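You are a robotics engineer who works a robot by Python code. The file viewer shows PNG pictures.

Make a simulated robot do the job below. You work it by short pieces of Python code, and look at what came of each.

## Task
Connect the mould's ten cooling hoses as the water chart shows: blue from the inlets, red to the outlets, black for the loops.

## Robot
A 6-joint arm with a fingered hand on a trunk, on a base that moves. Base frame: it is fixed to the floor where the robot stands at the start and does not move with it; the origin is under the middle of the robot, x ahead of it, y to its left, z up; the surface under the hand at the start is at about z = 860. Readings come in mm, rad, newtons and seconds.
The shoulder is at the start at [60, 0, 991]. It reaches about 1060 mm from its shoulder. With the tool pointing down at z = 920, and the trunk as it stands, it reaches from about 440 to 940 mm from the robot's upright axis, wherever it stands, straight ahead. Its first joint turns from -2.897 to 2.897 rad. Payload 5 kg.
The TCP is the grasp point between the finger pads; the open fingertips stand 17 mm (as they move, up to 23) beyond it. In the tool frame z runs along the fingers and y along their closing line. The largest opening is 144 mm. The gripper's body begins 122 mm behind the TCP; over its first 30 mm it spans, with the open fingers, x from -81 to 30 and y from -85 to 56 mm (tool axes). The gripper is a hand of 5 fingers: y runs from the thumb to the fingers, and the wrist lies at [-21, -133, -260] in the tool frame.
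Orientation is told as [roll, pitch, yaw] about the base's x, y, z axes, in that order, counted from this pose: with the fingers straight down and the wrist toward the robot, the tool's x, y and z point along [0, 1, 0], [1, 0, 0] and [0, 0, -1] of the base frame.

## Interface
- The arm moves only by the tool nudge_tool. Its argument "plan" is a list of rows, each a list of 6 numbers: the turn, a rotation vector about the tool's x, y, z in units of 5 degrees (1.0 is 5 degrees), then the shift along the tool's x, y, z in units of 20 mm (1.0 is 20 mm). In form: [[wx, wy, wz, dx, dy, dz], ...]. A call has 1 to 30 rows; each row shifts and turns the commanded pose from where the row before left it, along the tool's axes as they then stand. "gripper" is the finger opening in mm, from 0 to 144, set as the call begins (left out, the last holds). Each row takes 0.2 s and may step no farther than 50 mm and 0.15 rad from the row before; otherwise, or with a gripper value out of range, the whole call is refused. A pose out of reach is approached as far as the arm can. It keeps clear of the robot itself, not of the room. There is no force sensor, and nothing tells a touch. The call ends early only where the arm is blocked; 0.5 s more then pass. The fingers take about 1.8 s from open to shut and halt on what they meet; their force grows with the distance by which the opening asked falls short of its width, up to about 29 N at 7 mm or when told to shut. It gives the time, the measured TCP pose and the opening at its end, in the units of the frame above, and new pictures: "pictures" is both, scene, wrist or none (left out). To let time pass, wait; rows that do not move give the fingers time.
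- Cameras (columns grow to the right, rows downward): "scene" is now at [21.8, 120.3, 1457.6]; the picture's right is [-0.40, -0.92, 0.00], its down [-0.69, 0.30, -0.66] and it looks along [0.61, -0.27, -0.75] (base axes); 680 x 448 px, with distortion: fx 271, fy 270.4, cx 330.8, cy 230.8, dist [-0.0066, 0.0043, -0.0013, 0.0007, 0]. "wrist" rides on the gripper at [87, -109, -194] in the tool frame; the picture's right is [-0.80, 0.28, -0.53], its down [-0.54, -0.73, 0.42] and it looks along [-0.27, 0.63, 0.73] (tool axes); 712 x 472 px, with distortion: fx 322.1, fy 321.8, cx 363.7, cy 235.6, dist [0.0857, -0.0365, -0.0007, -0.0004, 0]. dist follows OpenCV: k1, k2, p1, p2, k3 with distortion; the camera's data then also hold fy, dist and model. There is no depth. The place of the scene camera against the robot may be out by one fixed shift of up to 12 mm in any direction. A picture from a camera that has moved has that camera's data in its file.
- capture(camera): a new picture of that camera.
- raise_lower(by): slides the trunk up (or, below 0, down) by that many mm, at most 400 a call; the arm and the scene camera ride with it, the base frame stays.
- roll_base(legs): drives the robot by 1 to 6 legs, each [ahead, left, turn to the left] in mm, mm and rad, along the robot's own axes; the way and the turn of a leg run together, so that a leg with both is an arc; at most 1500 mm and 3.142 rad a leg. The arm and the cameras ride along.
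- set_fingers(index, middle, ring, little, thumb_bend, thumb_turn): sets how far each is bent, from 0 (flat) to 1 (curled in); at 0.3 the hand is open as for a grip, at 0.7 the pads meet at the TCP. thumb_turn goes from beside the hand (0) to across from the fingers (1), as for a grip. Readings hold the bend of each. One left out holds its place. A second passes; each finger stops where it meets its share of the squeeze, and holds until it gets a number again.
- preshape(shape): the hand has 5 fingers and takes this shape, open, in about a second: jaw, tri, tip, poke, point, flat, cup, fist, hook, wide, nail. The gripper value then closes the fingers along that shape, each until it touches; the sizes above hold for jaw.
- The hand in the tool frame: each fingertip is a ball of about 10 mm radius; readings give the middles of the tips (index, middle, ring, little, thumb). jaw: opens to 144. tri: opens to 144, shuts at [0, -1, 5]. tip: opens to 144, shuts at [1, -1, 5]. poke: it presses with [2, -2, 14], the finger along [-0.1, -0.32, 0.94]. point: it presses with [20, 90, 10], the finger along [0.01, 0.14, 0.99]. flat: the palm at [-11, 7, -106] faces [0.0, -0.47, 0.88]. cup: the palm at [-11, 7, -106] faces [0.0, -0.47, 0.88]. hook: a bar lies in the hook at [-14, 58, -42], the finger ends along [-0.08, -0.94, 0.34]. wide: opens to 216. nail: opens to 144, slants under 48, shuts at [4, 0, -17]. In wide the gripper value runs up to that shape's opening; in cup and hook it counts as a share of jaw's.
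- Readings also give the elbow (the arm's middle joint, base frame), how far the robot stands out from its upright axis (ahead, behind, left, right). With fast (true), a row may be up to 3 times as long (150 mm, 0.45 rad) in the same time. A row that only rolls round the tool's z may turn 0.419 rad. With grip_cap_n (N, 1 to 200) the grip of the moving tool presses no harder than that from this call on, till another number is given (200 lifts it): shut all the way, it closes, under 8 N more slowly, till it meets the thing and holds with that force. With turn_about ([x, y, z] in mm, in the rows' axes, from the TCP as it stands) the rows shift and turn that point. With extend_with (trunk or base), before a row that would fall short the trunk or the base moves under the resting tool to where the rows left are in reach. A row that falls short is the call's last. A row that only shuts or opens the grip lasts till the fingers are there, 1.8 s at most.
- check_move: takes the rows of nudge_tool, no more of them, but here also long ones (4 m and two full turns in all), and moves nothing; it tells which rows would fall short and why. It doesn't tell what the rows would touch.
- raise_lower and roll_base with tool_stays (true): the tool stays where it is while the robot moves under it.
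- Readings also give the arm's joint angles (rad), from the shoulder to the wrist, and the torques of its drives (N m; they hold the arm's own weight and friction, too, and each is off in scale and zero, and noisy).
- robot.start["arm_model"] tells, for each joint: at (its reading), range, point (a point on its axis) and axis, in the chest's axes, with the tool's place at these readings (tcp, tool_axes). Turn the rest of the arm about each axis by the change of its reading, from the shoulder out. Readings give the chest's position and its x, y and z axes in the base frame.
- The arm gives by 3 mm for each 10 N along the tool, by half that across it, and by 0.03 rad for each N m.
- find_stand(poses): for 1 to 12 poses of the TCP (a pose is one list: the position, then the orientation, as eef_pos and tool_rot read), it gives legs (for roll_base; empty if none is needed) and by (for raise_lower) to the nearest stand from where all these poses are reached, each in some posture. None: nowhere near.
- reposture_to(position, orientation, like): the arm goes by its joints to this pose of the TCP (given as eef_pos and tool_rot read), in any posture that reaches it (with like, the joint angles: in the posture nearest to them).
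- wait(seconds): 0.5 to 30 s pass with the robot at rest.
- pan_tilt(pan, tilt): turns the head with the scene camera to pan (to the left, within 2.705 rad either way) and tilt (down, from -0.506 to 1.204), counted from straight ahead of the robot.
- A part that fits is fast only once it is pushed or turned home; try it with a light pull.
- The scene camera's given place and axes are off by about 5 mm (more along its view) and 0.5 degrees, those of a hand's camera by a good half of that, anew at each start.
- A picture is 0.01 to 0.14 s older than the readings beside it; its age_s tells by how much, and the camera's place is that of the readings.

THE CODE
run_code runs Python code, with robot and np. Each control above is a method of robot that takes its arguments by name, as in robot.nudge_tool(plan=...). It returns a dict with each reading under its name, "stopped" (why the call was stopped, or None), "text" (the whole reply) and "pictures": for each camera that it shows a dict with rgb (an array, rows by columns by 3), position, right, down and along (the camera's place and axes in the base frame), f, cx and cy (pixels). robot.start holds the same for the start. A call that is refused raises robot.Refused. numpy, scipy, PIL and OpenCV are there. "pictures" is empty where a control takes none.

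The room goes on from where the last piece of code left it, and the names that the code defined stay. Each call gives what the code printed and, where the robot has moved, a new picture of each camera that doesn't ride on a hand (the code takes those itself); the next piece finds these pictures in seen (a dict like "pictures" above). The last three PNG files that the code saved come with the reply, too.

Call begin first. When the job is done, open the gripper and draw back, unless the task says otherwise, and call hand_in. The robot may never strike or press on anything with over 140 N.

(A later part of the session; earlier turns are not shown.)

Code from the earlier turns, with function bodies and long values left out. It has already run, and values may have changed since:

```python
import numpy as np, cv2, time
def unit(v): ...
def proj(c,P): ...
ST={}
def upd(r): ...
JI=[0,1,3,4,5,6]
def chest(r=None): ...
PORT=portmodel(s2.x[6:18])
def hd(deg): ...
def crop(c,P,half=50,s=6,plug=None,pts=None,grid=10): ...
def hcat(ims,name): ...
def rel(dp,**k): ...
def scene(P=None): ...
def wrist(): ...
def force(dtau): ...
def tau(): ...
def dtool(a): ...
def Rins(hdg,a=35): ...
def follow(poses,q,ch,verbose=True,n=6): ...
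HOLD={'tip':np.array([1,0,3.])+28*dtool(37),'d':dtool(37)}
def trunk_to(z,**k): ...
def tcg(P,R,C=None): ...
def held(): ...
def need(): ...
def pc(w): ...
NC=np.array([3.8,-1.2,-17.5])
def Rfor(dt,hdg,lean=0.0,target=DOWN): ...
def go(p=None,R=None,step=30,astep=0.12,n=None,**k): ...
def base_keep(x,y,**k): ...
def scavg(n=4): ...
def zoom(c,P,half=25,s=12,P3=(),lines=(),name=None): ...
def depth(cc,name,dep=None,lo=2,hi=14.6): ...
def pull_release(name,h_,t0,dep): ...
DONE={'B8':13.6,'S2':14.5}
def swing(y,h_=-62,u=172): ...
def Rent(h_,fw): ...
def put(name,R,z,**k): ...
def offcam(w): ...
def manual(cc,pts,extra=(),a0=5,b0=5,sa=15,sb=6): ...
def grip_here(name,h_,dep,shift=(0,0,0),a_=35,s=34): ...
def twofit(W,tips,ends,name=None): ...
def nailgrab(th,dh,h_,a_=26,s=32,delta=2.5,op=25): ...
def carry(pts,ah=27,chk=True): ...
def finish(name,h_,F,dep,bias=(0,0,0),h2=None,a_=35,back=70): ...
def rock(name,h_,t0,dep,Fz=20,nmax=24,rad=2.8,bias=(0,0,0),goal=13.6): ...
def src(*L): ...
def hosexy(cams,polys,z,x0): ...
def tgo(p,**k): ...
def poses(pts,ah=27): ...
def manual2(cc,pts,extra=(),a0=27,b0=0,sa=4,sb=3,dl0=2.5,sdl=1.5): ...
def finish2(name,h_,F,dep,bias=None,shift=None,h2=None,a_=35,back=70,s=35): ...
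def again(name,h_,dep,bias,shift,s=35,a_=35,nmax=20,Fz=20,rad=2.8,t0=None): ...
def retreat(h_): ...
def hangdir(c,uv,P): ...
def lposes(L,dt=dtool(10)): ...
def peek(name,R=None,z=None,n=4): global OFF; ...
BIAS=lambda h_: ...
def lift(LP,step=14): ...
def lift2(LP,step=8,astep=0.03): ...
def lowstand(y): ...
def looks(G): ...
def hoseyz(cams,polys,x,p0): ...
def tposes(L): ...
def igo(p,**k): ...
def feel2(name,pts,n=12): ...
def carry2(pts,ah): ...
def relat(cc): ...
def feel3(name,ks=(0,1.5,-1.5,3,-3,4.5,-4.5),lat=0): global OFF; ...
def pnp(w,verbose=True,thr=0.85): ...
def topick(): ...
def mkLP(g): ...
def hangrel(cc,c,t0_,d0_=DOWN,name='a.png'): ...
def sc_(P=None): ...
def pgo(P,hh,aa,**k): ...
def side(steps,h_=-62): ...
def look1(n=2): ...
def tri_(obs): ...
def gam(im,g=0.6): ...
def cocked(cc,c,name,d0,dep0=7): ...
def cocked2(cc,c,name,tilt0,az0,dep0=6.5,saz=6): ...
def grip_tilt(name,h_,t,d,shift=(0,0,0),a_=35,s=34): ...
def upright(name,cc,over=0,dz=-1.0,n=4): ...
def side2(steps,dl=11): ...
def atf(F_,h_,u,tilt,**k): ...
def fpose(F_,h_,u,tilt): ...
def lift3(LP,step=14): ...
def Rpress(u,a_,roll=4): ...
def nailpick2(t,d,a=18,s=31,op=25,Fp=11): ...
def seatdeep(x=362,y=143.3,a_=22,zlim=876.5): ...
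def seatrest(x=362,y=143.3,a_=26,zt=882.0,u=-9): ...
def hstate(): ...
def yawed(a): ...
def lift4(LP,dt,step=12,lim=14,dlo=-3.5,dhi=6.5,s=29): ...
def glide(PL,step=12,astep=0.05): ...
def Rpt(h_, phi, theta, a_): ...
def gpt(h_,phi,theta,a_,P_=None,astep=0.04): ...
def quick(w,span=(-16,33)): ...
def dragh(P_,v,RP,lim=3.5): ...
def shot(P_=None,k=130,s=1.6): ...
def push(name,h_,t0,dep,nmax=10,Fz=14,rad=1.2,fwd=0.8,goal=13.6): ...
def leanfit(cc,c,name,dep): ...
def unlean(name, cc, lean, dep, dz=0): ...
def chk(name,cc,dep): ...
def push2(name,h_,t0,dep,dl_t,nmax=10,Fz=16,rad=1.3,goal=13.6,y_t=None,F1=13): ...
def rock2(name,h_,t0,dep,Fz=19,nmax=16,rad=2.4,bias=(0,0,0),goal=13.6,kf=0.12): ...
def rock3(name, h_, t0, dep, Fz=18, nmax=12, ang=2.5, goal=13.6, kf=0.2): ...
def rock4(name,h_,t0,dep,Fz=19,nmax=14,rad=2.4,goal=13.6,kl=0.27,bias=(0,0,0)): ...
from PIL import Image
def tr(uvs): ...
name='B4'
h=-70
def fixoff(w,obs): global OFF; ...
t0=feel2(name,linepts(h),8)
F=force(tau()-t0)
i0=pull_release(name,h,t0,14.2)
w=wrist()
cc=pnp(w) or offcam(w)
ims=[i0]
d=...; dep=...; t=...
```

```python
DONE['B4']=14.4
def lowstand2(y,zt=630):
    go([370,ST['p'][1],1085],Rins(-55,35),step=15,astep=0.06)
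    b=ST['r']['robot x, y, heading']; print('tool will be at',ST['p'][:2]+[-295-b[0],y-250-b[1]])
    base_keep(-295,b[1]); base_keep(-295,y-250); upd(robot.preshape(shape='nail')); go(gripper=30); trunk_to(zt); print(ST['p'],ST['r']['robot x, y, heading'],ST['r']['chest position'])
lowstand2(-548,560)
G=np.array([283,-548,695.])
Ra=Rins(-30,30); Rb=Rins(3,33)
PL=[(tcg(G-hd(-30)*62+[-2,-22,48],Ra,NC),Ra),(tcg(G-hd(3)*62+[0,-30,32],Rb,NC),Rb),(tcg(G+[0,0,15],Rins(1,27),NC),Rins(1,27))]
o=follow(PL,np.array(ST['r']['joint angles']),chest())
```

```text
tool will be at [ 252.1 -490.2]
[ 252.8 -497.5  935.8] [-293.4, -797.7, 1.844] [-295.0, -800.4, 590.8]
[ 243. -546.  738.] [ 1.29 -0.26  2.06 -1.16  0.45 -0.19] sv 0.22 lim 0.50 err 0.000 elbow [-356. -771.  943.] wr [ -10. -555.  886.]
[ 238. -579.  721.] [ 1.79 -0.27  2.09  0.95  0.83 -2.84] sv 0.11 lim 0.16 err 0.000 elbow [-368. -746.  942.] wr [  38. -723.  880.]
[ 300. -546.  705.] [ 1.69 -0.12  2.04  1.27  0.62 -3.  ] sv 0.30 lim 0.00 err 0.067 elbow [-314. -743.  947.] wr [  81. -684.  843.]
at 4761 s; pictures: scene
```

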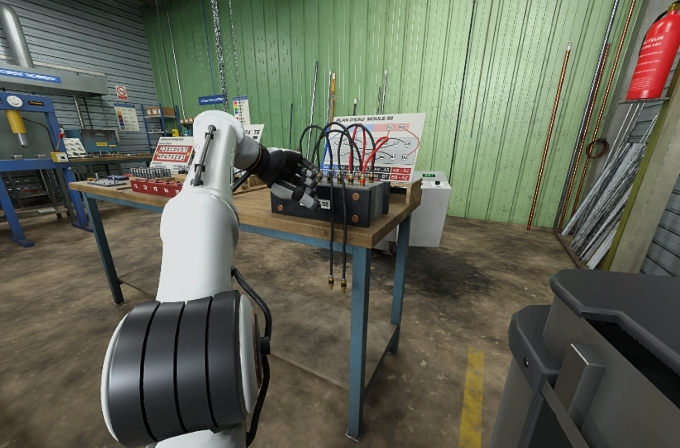

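```python
q0=np.array(ST['r']['joint angles']); cp,cR=chest()
for dy in (-80,-40,0,50):
  for hh,aa in ((-12,28),(-5,28),(1,28),(1,34),(8,32)):
    ch=(cp+[0,dy,0],cR); Rg=Rins(hh,aa); Rb=Rins(3,33)
    PL=[(tcg(G-hd(3)*62+[0,-30,42],Rb,NC),Rb),(tcg(G+[0,0,15]-35*hd(hh),Rg,NC),Rg),(tcg(G+[0,0,15],Rg,NC),Rg)]
    q=np.array([1.79,-0.27,0,2.09,0.95,0.83,-2.84])
    o=follow(PL,q,ch,verbose=False)
    print(dy,hh,aa,o[-1][0][JI].round(2),'sv %.2f lim %.2f err %.3f'%(min(x[1] for x in o[1:]),min(x[2] for x in o[1:]),max(x[3] for x in o[1:])))
```

```text
-80 -12 28 [ 1.37 -0.07  1.98  0.48  0.06 -1.78] sv 0.02 lim 0.48 err 0.000
-80 -5 28 [ 1.45 -0.07  1.98  1.27  0.24 -2.73] sv 0.10 lim 0.28 err 0.000
-80 1 28 [ 1.51 -0.06  1.97  1.28  0.42 -2.89] sv 0.19 lim 0.11 err 0.000
-80 1 34 [ 1.52 -0.03  1.89  0.96  0.5  -2.55] sv 0.23 lim 0.43 err 0.000
-80 8 32 [ 1.57 -0.01  1.89  1.06  0.66 -2.83] sv 0.30 lim 0.17 err 0.000
-40 -12 28 [ 1.46 -0.12  2.03  1.14  0.13 -2.51] sv 0.04 lim 0.35 err 0.000
-40 -5 28 [ 1.54 -0.11  2.02  1.29  0.34 -2.83] sv 0.15 lim 0.17 err 0.000
-40 1 28 [ 1.6  -0.09  2.    1.26  0.52 -2.96] sv 0.24 lim 0.04 err 0.000
-40 1 34 [ 1.61 -0.06  1.92  0.99  0.59 -2.67] sv 0.28 lim 0.31 err 0.000
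-40 8 32 [ 1.66 -0.04  1.91  1.05  0.75 -2.91] sv 0.35 lim 0.09 err 0.000
0 -12 28 [ 1.56 -0.15  2.07  1.26  0.23 -2.72] sv 0.09 lim 0.24 err 0.000
0 -5 28 [ 1.64 -0.14  2.05  1.28  0.44 -2.91] sv 0.20 lim 0.09 err 0.000
0 1 28 [ 1.7  -0.11  2.03  1.23  0.62 -3.  ] sv 0.29 lim 0.00 err 0.018
0 1 34 [ 1.7  -0.08  1.95  0.99  0.69 -2.76] sv 0.33 lim 0.21 err 0.000
0 8 32 [ 1.76 -0.05  1.93  1.03  0.85 -2.98] sv 0.40 lim 0.01 err 0.000
50 -12 28 [ 1.69 -0.19  2.1   1.28  0.37 -2.85] sv 0.16 lim 0.11 err 0.000
50 -5 28 [ 1.76 -0.16  2.07  1.24  0.58 -3.  ] sv 0.27 lim 0.01 err 0.000
50 1 28 [ 1.82 -0.13  2.04  1.18  0.76 -3.  ] sv 0.36 lim 0.00 err 0.095
50 1 34 [ 1.82 -0.1   1.96  0.98  0.81 -2.87] sv 0.39 lim 0.08 err 0.000
50 8 32 [ 1.87 -0.06  1.93  0.99  0.98 -3.  ] sv 0.47 lim 0.00 err 0.082
at 4761 s; pictures: none, as the robot has not moved
```

```python
def looks2(G):
    G=np.array(G,float); Ra=Rins(-30,33); Rb=Rins(2,35)
    go(tcg(G-hd(-30)*66+[-2,-22,50],Ra,NC),Ra,step=15,astep=0.06); W=[wrist()]
    go(tcg(G-hd(2)*62+[0,-30,42],Rb,NC),Rb,step=10,astep=0.04); W.append(wrist())
    hcat([zoom(w,G+[0,0,15],50,7,[G]) for w in W],'a.png'); return W
rel([-35,0,-40],step=15)
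G=np.array([283,-548,686.]); W=looks2(G)
```

```text
at 4769 s; pictures: scene, a.png
```

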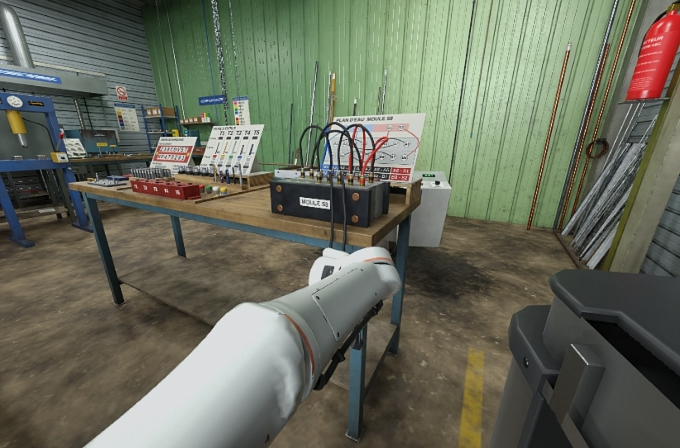

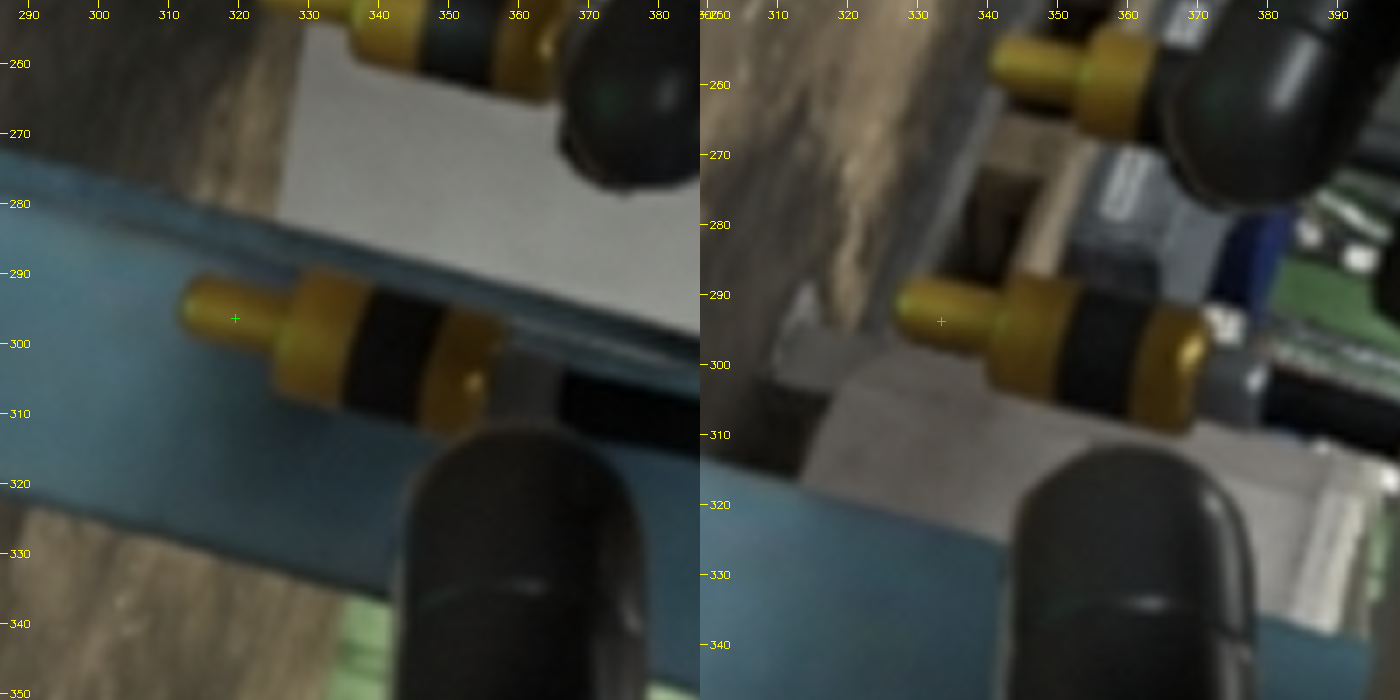

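```python
t,d=twofit(W,[(312.5,294.5),(328,292)],[(365,308),(379,304.5)],name='b.png'); print(t,d)
nailgrab(t,d,0,a_=32,s=32,delta=2.5)
print(held(),ST['r']['joint angles'])
```

```text
fit tip [ 281.93  -547.459  680.079] d [-0.006  0.003 -1.   ] rms 0.47 sd [0.327 0.12  0.131 0.007 0.014]
len 47.3 pinch [ 282.1 -547.5  711.1]
[ 281.93  -547.459  680.079] [-0.006  0.003 -1.   ]
trim [-0.178 -0.147 -1.487] [-0.     0.004  0.003]
before: delta 0.8 y -3.0 tips [  2.6  23.1 -15.9   2.6 -24.4 -17.9]
in hand: tip [30.926 -1.947 -0.059] a 29.0 b -2.6 s 32.2 off [-0.993  0.696  1.855] lean [3.1 2.4]
29.700000000000003 [1.682, -0.106, 0.0, 1.977, 1.058, 0.628, -2.796]
at 4776 s; pictures: scene, b.png, a.png
```

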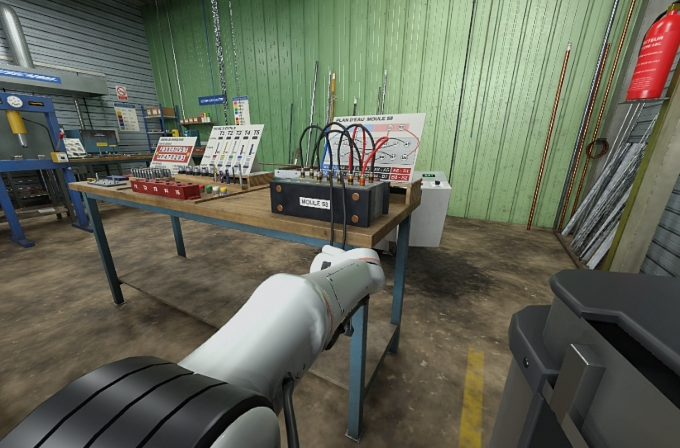

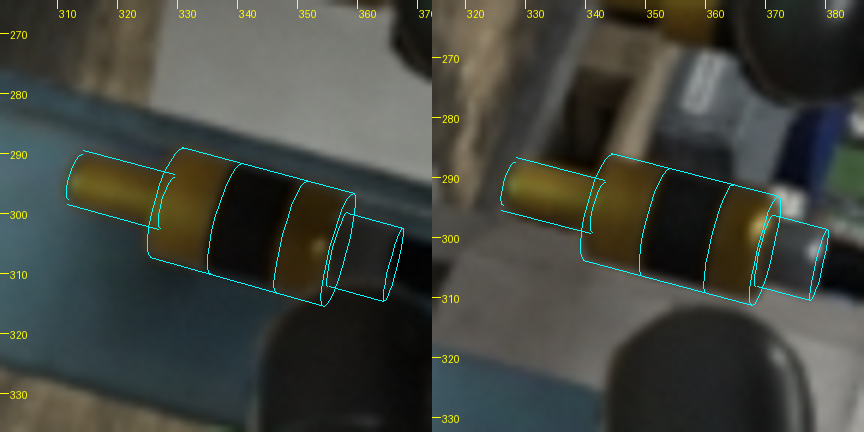

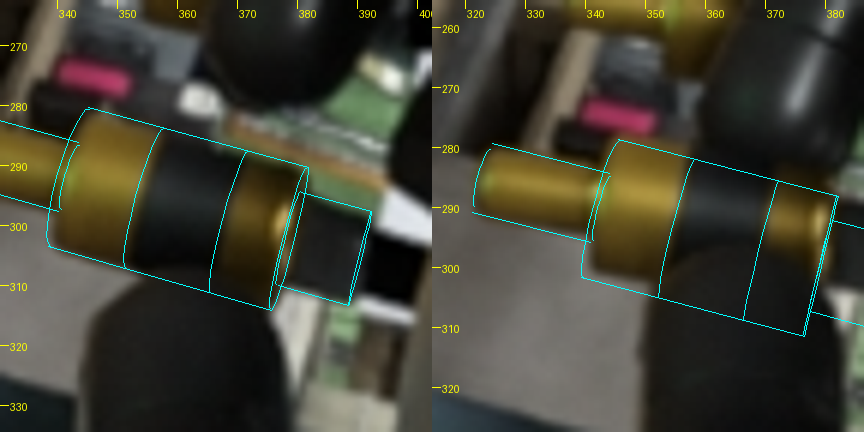

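```python
pts=[([255,-547,735],0),([232,-542,800],-2),([228,-530,880],-8)]
PL=[(tcg(P,Rfor(dtool(31),hh),NC),Rfor(dtool(31),hh)) for P,hh in pts]
o=follow(PL,np.array(ST['r']['joint angles']),chest())
assert max(x[3] for x in o)<0.01
carry2(pts,31)
w=wrist(); t=w['p']+w['R']@HOLD['tip']; d=w['R']@HOLD['d']; hcat([crop(w,t-20*d,36,8,(t,d))],'a.png'); Image.fromarray(w['rgb']).save('b.png')
```

```text
[ 272. -546.  729.] [ 1.67 -0.2   2.02  1.    0.63 -2.74] sv 0.31 lim 0.22 err 0.000 elbow [-341. -749.  946.] wr [  60. -679.  882.]
[ 249. -541.  794.] [ 1.63 -0.28  1.93  0.71  0.65 -2.39] sv 0.31 lim 0.32 err 0.000 elbow [-370. -757.  942.] wr [  32. -667.  947.]
[ 245. -531.  874.] [ 1.52 -0.27  1.73  0.25  0.69 -1.87] sv 0.30 lim 0.66 err 0.000 elbow [-366. -762.  942.] wr [  16. -634. 1027.]
sep 30.6 [1.517, -0.271, 0.0, 1.726, 0.241, 0.688, -1.859]
at 4781 s; pictures: scene, a.png, b.png
```

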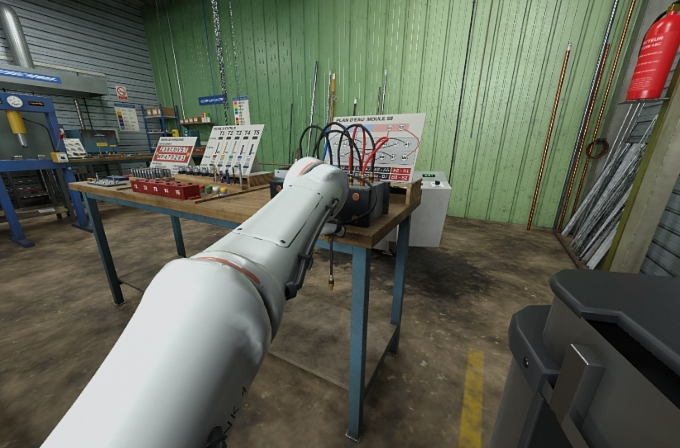

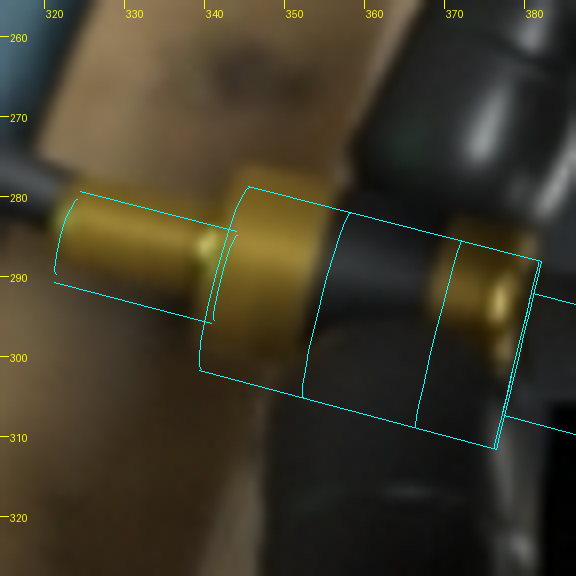

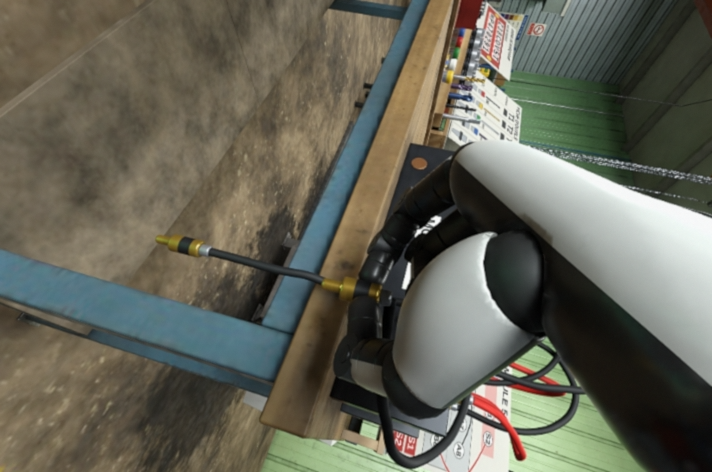

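```python
pts=[([235,-515,940],-18)]
PL=[(tcg(P,Rfor(dtool(31),hh),NC),Rfor(dtool(31),hh)) for P,hh in pts]
o=follow(PL,np.array(ST['r']['joint angles']),chest())
carry2(pts,31)
trunk_to(720,tool_stays=True); need(); print(ST['r']['joint angles'],ST['p'])
w=wrist(); c=scene()
hcat([zoom(c,[330,-520,980],70,7,[])],'a.png'); Image.fromarray(w['rgb']).save('b.png')
```

```text
[ 251. -519.  934.] [ 1.37 -0.19  1.51 -0.3   0.79 -1.33] sv 0.31 lim 0.87 err 0.000 elbow [-336. -756.  946.] wr [   9. -580. 1087.]
sep 30.6 [1.367, -0.187, 0.0, 1.503, -0.312, 0.791, -1.316]
[1.367, -0.26, 0.0, 1.894, -0.297, 0.421, -1.122] [ 251.1 -514.4  935.2]
at 4785 s; pictures: scene, a.png, b.png
```

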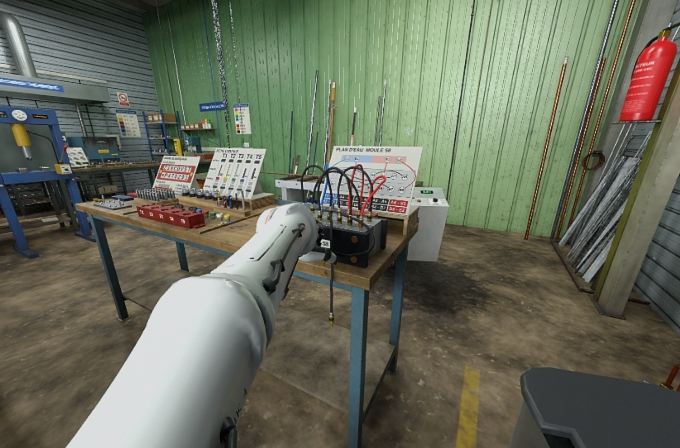

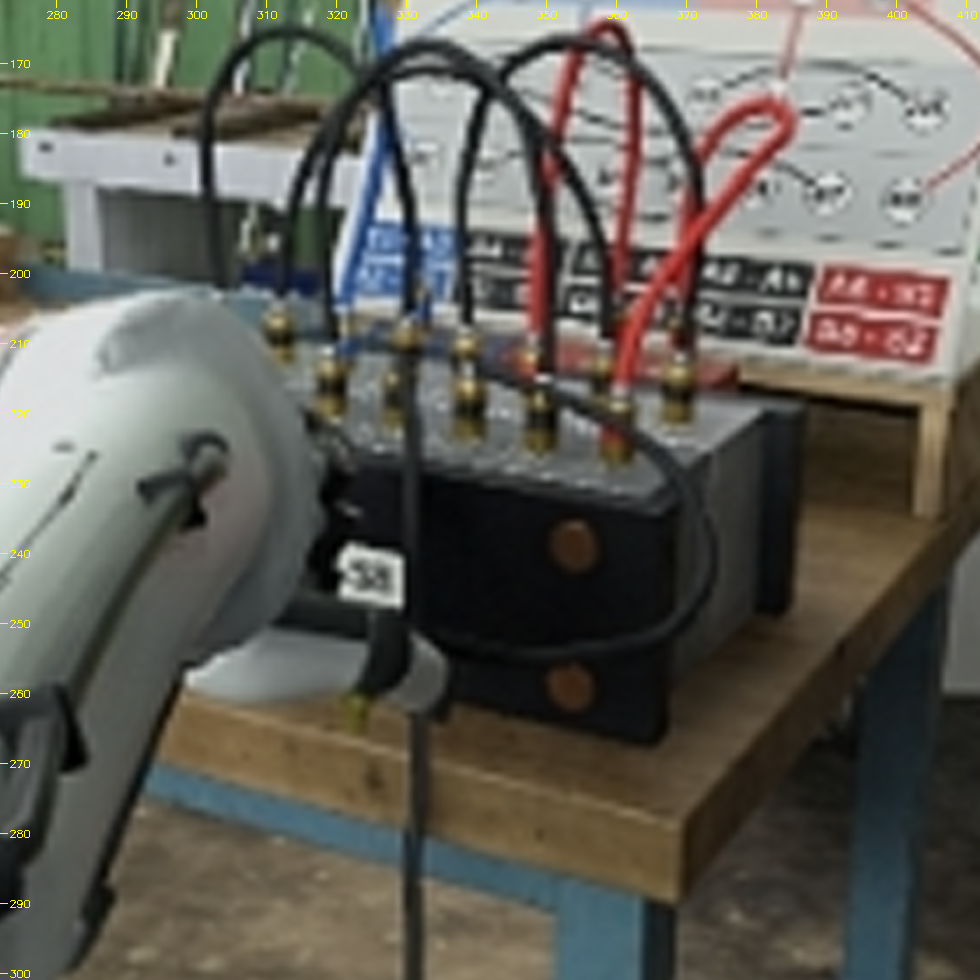

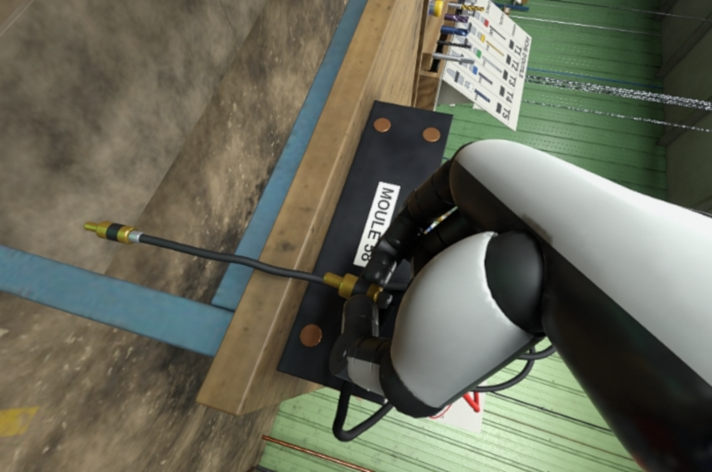

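```python
trunk_to(760,tool_stays=True); need()
dt=dtool(30)
PL=lposes([([270,-490,1010],5,-32,-60),([320,-460,1080],14,-52,-90)],dt)
o=follow(PL,np.array(ST['r']['joint angles']),chest())
assert min(x[0][JI][2] for x in o)>0.6 and min(x[1] for x in o)>0.08
glide(PL)
r=base_keep(-215,-735,tool_stays=True); need(); print(ST['p'],ST['r']['robot x, y, heading'],ST['r']['joint angles'])
w=wrist(); c=scene()
hcat([zoom(c,[380,-480,1060],70,7,[])],'a.png'); Image.fromarray(w['rgb']).save('b.png')
```

```text
[ 285. -498. 1003.] [ 1.26 -0.08  1.62 -0.84  0.7  -0.58] sv 0.18 lim 0.64 err 0.000 elbow [-302. -736. 1114.] wr [  39. -508. 1162.]
[ 331. -471. 1072.] [ 1.18  0.27  1.03 -1.13  1.2  -0.42] sv 0.37 lim 0.99 err 0.000 elbow [-208. -660. 1089.] wr [  94. -422. 1237.]
15 rows, sep 29.4
[ 331.5 -473.9 1072.2] [-215.4, -734.0, 1.847] [1.182, -0.058, 0.0, 1.419, -1.141, 1.143, -0.354]
at 4793 s; pictures: scene, a.png, b.png
```

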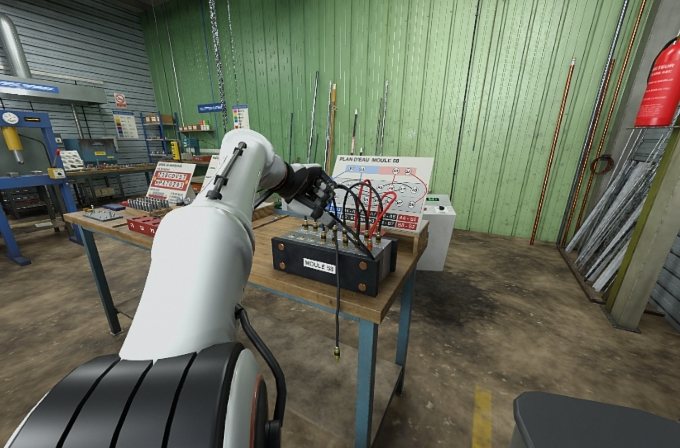

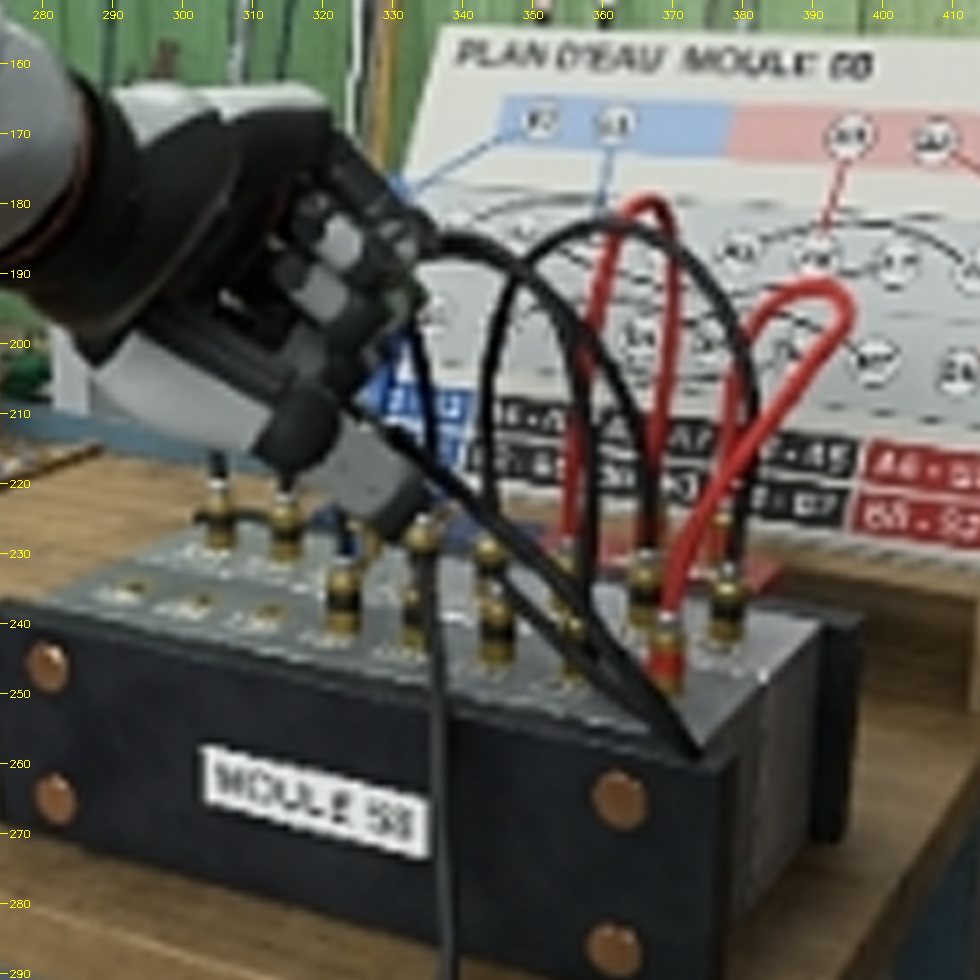

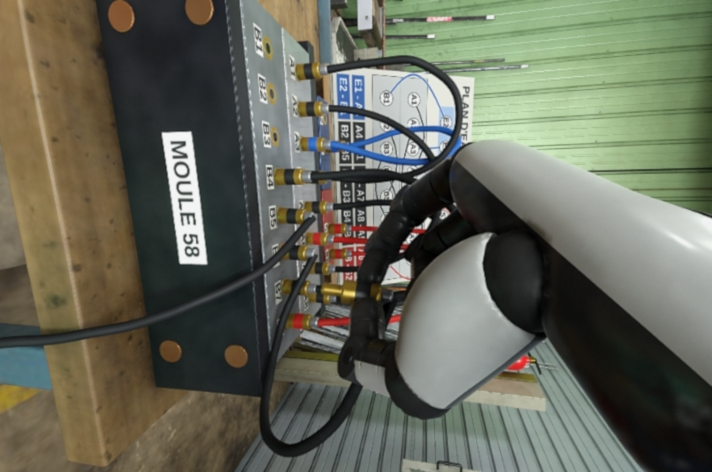

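```python
trunk_to(900); need()
PL=lposes([([355,-461,1255],22,-66,-100)],dt)
o=follow(PL,np.array(ST['r']['joint angles']),chest()); glide(PL)
trunk_to(950); need(); print(ST['p'],ST['p']+ST['R']@NC,ST['r']['joint angles'])
w=wrist(); c=scene()
hcat([zoom(c,[390,-470,1150],80,6,[])],'a.png'); Image.fromarray(w['rgb']).save('b.png')
```

```text
[ 364. -473. 1245.] [ 1.19  0.17  1.04 -1.26  1.43 -0.32] sv 0.38 lim 1.00 err 0.000 elbow [-151. -618. 1241.] wr [ 144. -393. 1421.]
6 rows, sep 29.4
[ 363.2 -473.4 1297.7] [ 354.619 -461.279 1307.779] [1.192, 0.175, 0.0, 1.033, -1.255, 1.435, -0.328]
at 4798 s; pictures: scene, a.png, b.png
```

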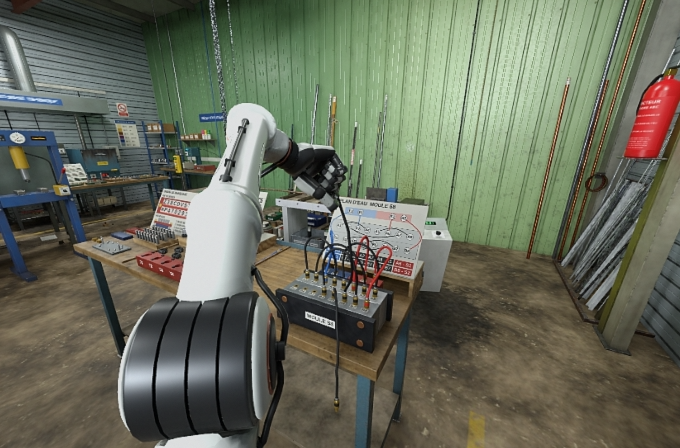

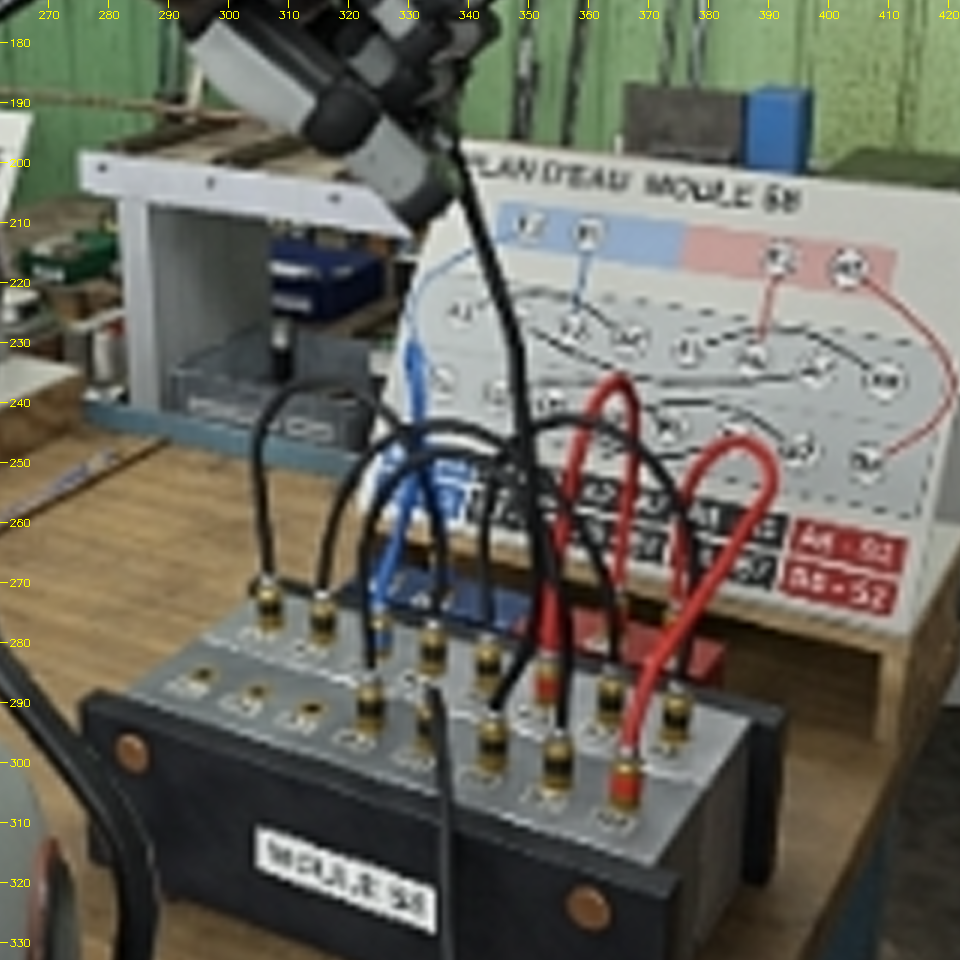

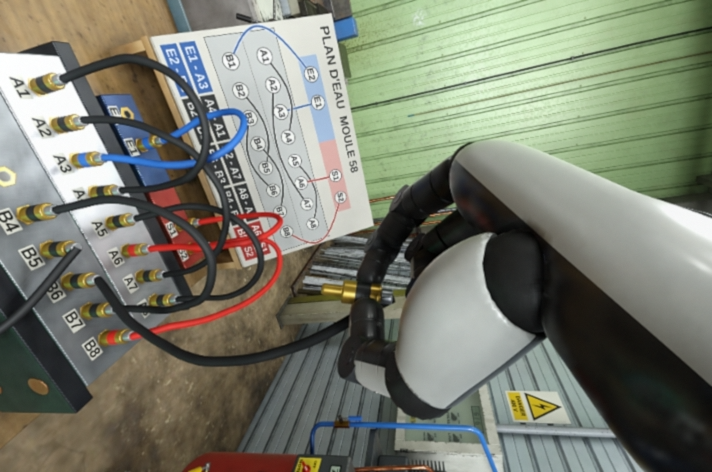

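```python
rel([25,3,8],step=6); need()
t0=tau(); ims=[]
for i in range(4):
    rel([0,0,5],step=5); F=force(tau()-t0); print(F.round(1),held(),(ST['p']+ST['R']@NC).round())
    w=wrist(); ims.append(Image.fromarray(w['rgb'][220:420,40:400]))
    if F[2]<-2.0: break
hcat(ims,'a.png'); print(ST['r']['joint angles'])
```

```text
[-1.9 -0.6  0.4] 30.7 [ 380. -458. 1320.]
[-1.3 -0.6  0.2] 30.7 [ 379. -457. 1325.]
[-1.   0.3  0.6] 30.7 [ 380. -458. 1330.]
[-0.9 -0.2  0.3] 30.7 [ 379. -458. 1334.]
[1.216, 0.312, 0.0, 0.77, -1.239, 1.522, -0.475]
at 4802 s; pictures: scene, a.png
```

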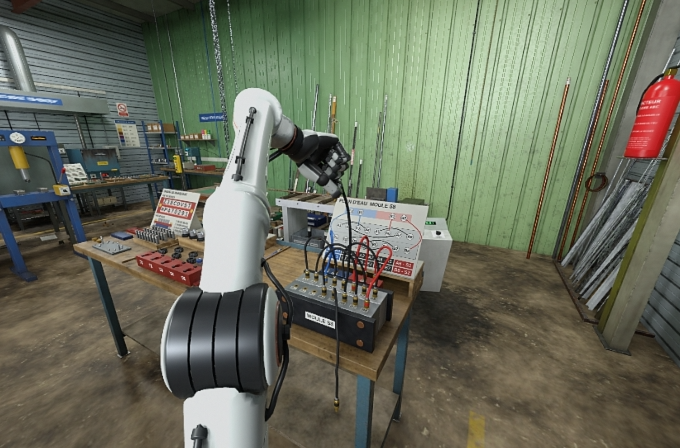

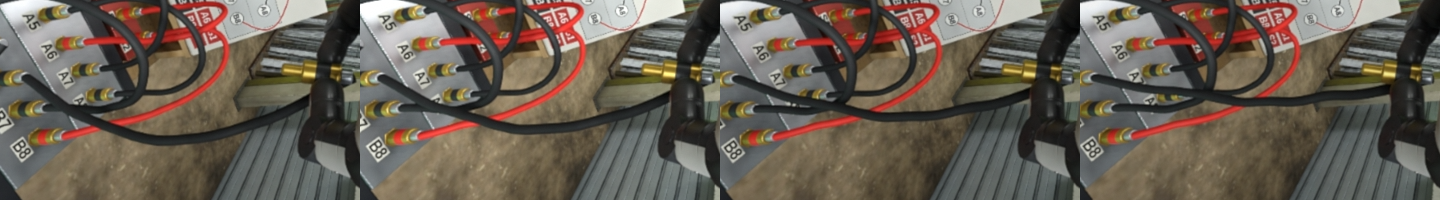

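```python
ims=[]
for dp in ([12,0,2],[0,0,2],[0,0,1.5]):
    rel(dp,step=5); F=force(tau()-t0); print(F.round(1),held(),(ST['p']+ST['R']@NC).round())
    w=wrist(); ims.append(Image.fromarray(w['rgb'][220:420,20:400]))
    if F[2]<-1.5: break
upd(robot.wait(seconds=1.0))
rel([-20,0,-35],step=6); w=wrist(); ims.append(Image.fromarray(w['rgb'][220:420,20:400]))
hcat(ims,'a.png'); Image.fromarray(w['rgb']).save('b.png')
```

```text
[2.2 0.4 0.2] 30.7 [ 392. -459. 1337.]
[ 1.1  0.3 -0.5] 30.7 [ 391. -459. 1339.]
[ 1.8  0.5 -1.3] 30.7 [ 391. -458. 1341.]
at 4807 s; pictures: scene, a.png, b.png
```

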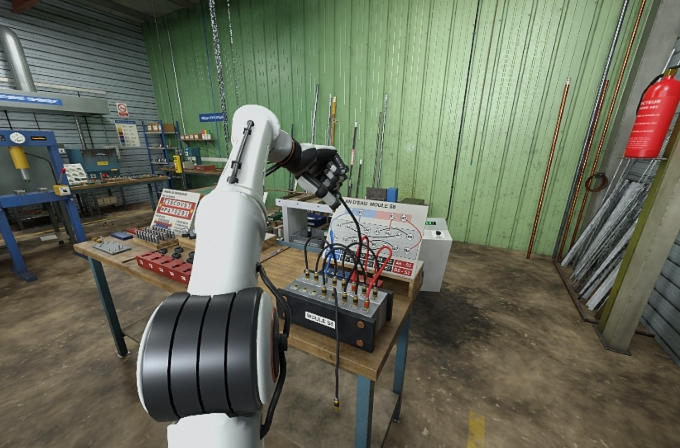

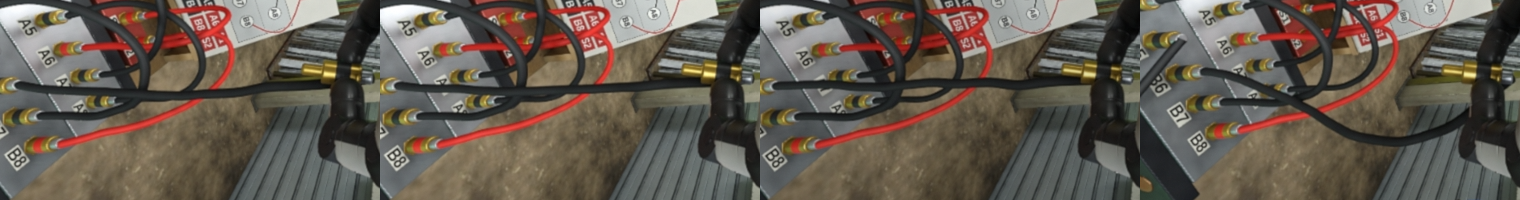

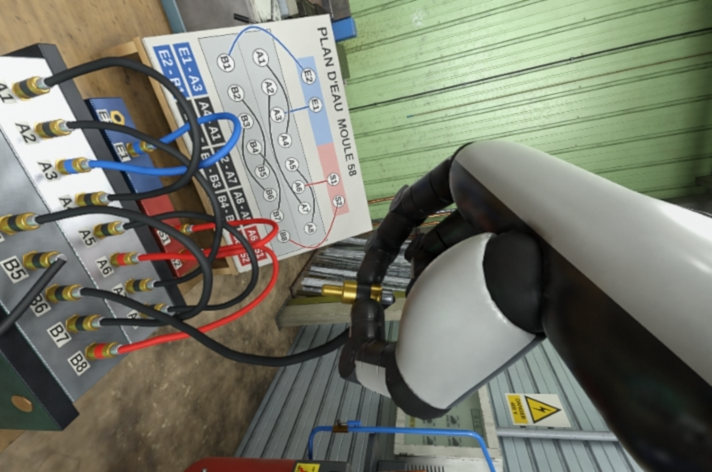

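```python
PL=lposes([([365,-415,1255],20,-66,-100)],dt)
o=follow(PL,np.array(ST['r']['joint angles']),chest()); glide(PL)
r=base_keep(-190,-660,tool_stays=True); need()
trunk_to(860); need(); c1=scene()
PL=lposes([([365,-365,1150],12,-66,-100)],dt)
o=follow(PL,np.array(ST['r']['joint angles']),chest()); glide(PL)
w=wrist(); c=scene()
hcat([zoom(c1,[390,-430,1120],70,5,[]),zoom(c,[390,-430,1120],70,5,[])],'a.png'); Image.fromarray(w['rgb']).save('b.png')
```

```text
[ 373. -427. 1245.] [ 1.13  0.24  1.08 -1.33  1.42 -0.2 ] sv 0.36 lim 0.96 err 0.000 elbow [-138. -597. 1283.] wr [ 155. -342. 1420.]
6 rows, sep 30.7
[ 373. -379. 1142.] [ 1.1   0.17  1.24 -1.42  1.45 -0.24] sv 0.45 lim 1.20 err 0.000 elbow [-134. -540. 1202.] wr [ 158. -269. 1309.]
5 rows, sep 30.2
at 4815 s; pictures: scene, a.png, b.png
```

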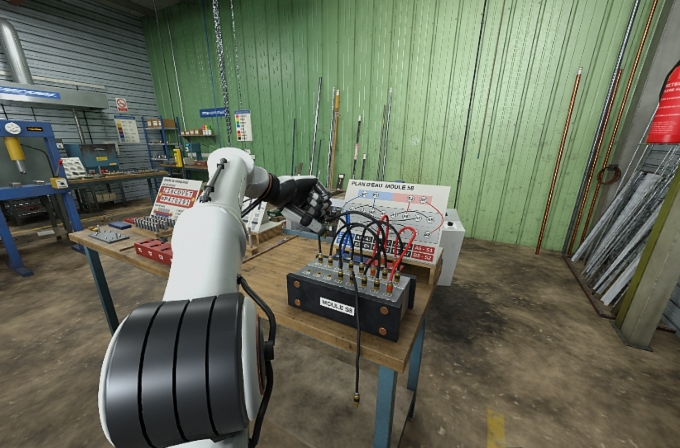

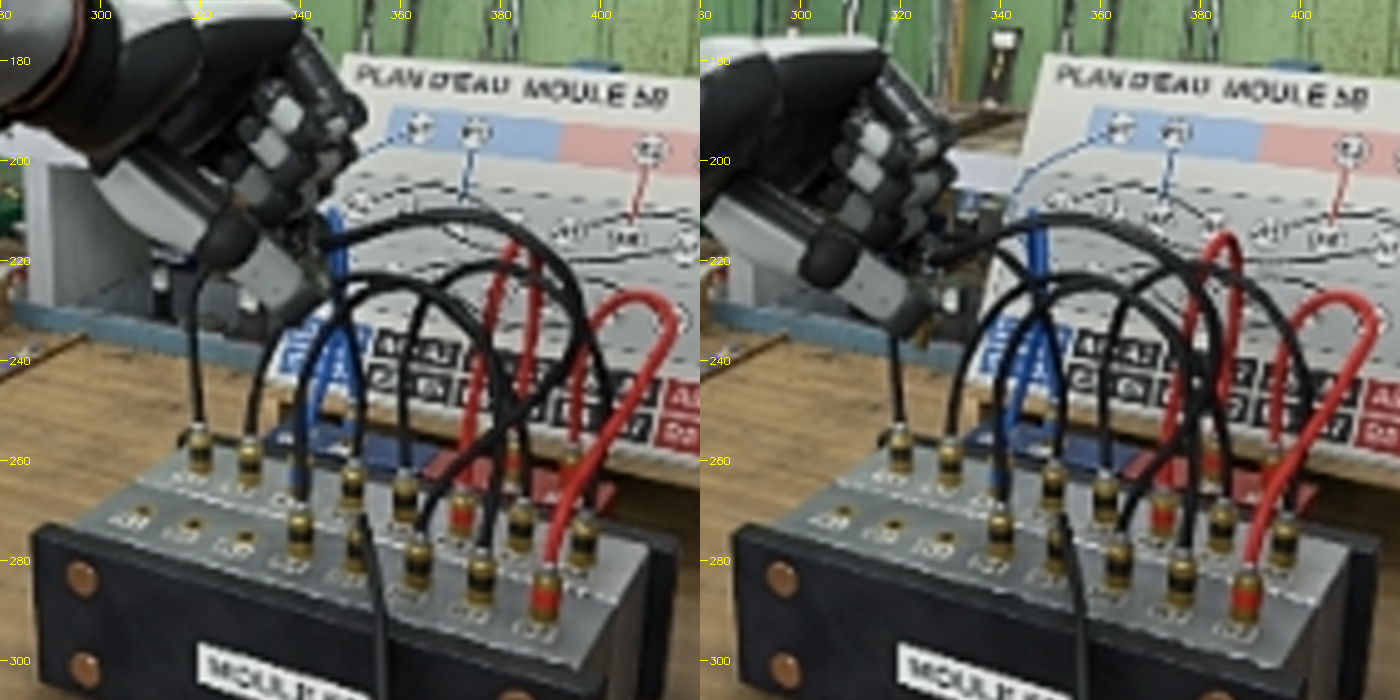

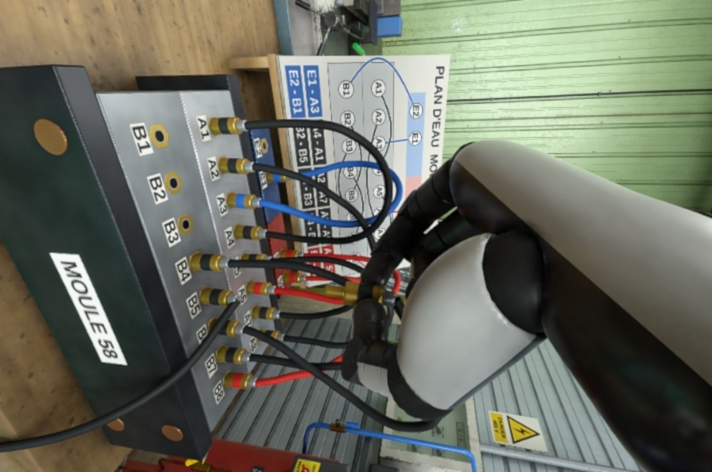

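```python
name='B3'; h=-70
PL=lposes([([385,-345,1160],6,-68,-100)],dt); glide(PL)
trunk_to(748); need()
r=base_keep(-175,PORT[name][1]-262,tool_stays=True); need(); print(ST['p'],ST['r']['robot x, y, heading'],ST['r']['joint angles'])
w=wrist(); cc=pnp(w); c=scene()
if cc is not None: OFF=(cc['p']+cc['R']@HOLD['tip'])-(w['p']+w['R']@HOLD['tip'])
else: cc=offcam(w)
print(OFF); t=cc['p']+cc['R']@HOLD['tip']; d=cc['R']@HOLD['d']
hcat([crop(cc,t-20*d,36,8,(t,d)),zoom(c,[400,-400,1070],48,6,[])],'a.png'); Image.fromarray(w['rgb']).save('b.png')
```

```text
3 rows, sep 30.2
[ 390.6 -360.  1041.4] [-178.7, -610.1, 1.847] [1.134, 0.173, 0.0, 1.223, -1.471, 1.496, -0.351]
pnp 3 B1 B2 B3 shift [-0.078 -0.789 -0.231] rot [ 0.457  0.034 -0.547] rms 0.19
[-0.07  -0.774 -0.223]
at 4819 s; pictures: scene, a.png, b.png
```

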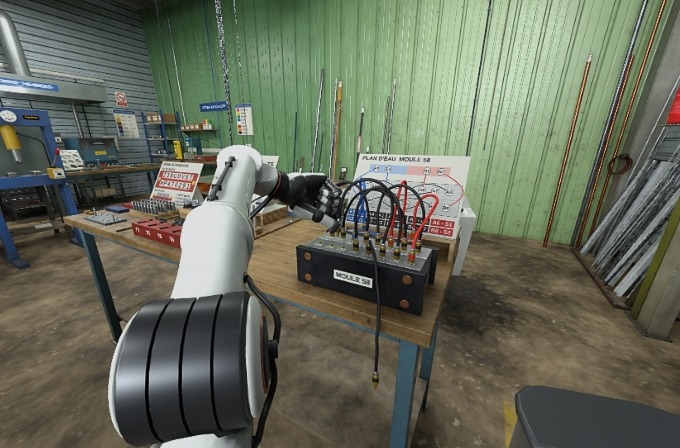

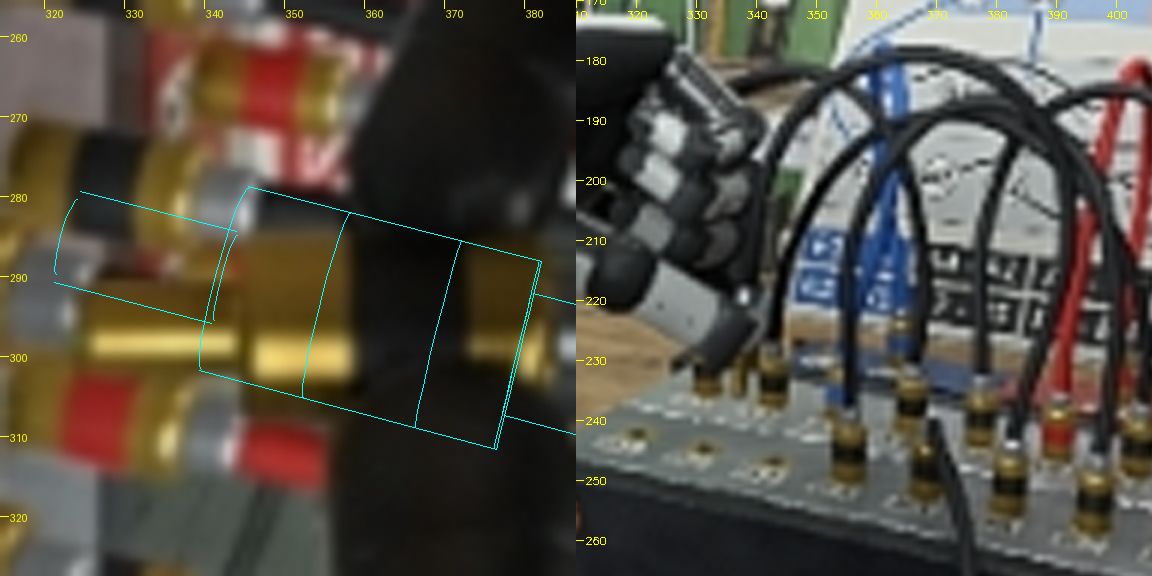

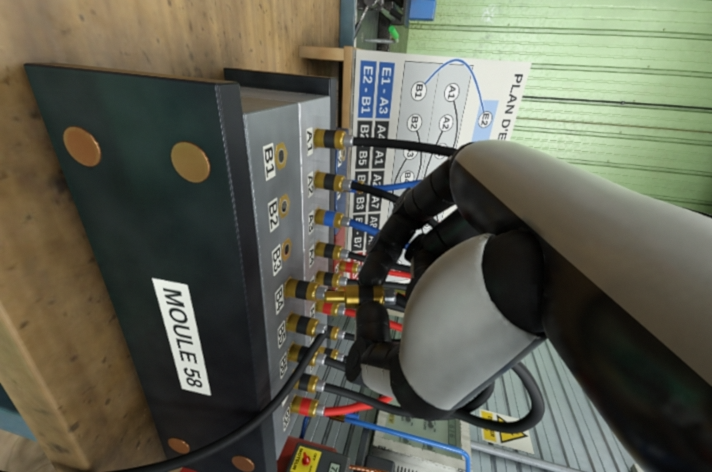

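```python
print(w['tips'][[0,4]],held())
c=scavg(4)
t,d=manual2(cc,[(0,(324.5,296.2)),(14.2,(344.7,296.2))],[],a0=30,b0=-14,sb=6,dl0=2.5)
print(t,np.degrees(-d[:2]),[proj(c,t-s*d).round(1) for s in (4,47)])
hcat([crop(cc,t-20*d,36,8,(t,d)),zoom(c,t-15*d,16,18,[t,t-14*d,t-49*d])],'a.png')
```

```text
[[  5.5  13.2 -16.3]
 [ -2.2 -15.4 -17.9]] 28.6
a,b,s,delta,y [ 33.  -16.1  30.2   2.8  -0.3]
[ 379.107 -349.869 1018.472] [12.623  2.999] [array([336.9, 234.4]), array([338. , 218.2])]
at 4819 s; pictures: a.png
```

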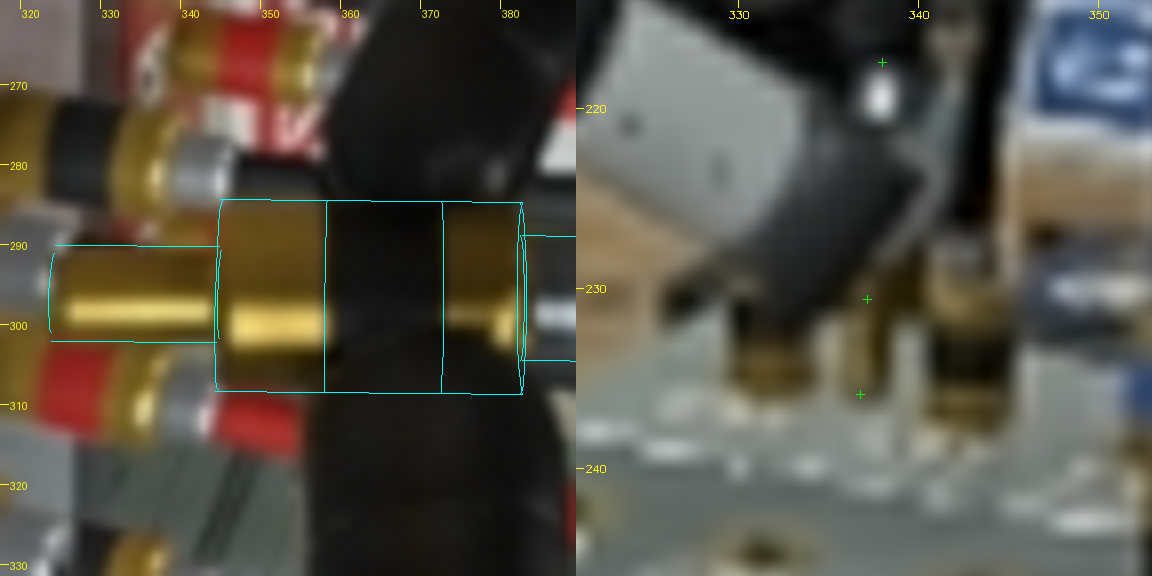

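```python
R=Rfor(unit(dtool(31)+[0,-0.08,0]),h)
go(tcg(PORT[name]+[3,0,58],R,NC)-OFF,R,step=8,astep=0.03); need()
cc,c=peek(name); print(wrist()['tips'][[0,4]])
```

```text
pnp 3 B1 B2 B3 shift [-1.164 -0.161 -0.748] rot [ 0.42   0.172 -0.123] rms 0.15
tip-port [-0.4 -4.5 28.1] lean [10.4  5.4] px [324.2 296.1] [345.  296.3] scene col [np.float64(344.3), np.float64(344.5)] port col 342.8
[[  5.5  13.2 -16.3]
 [ -1.6 -15.4 -17.7]]
at 4821 s; pictures: scene, a.png
```

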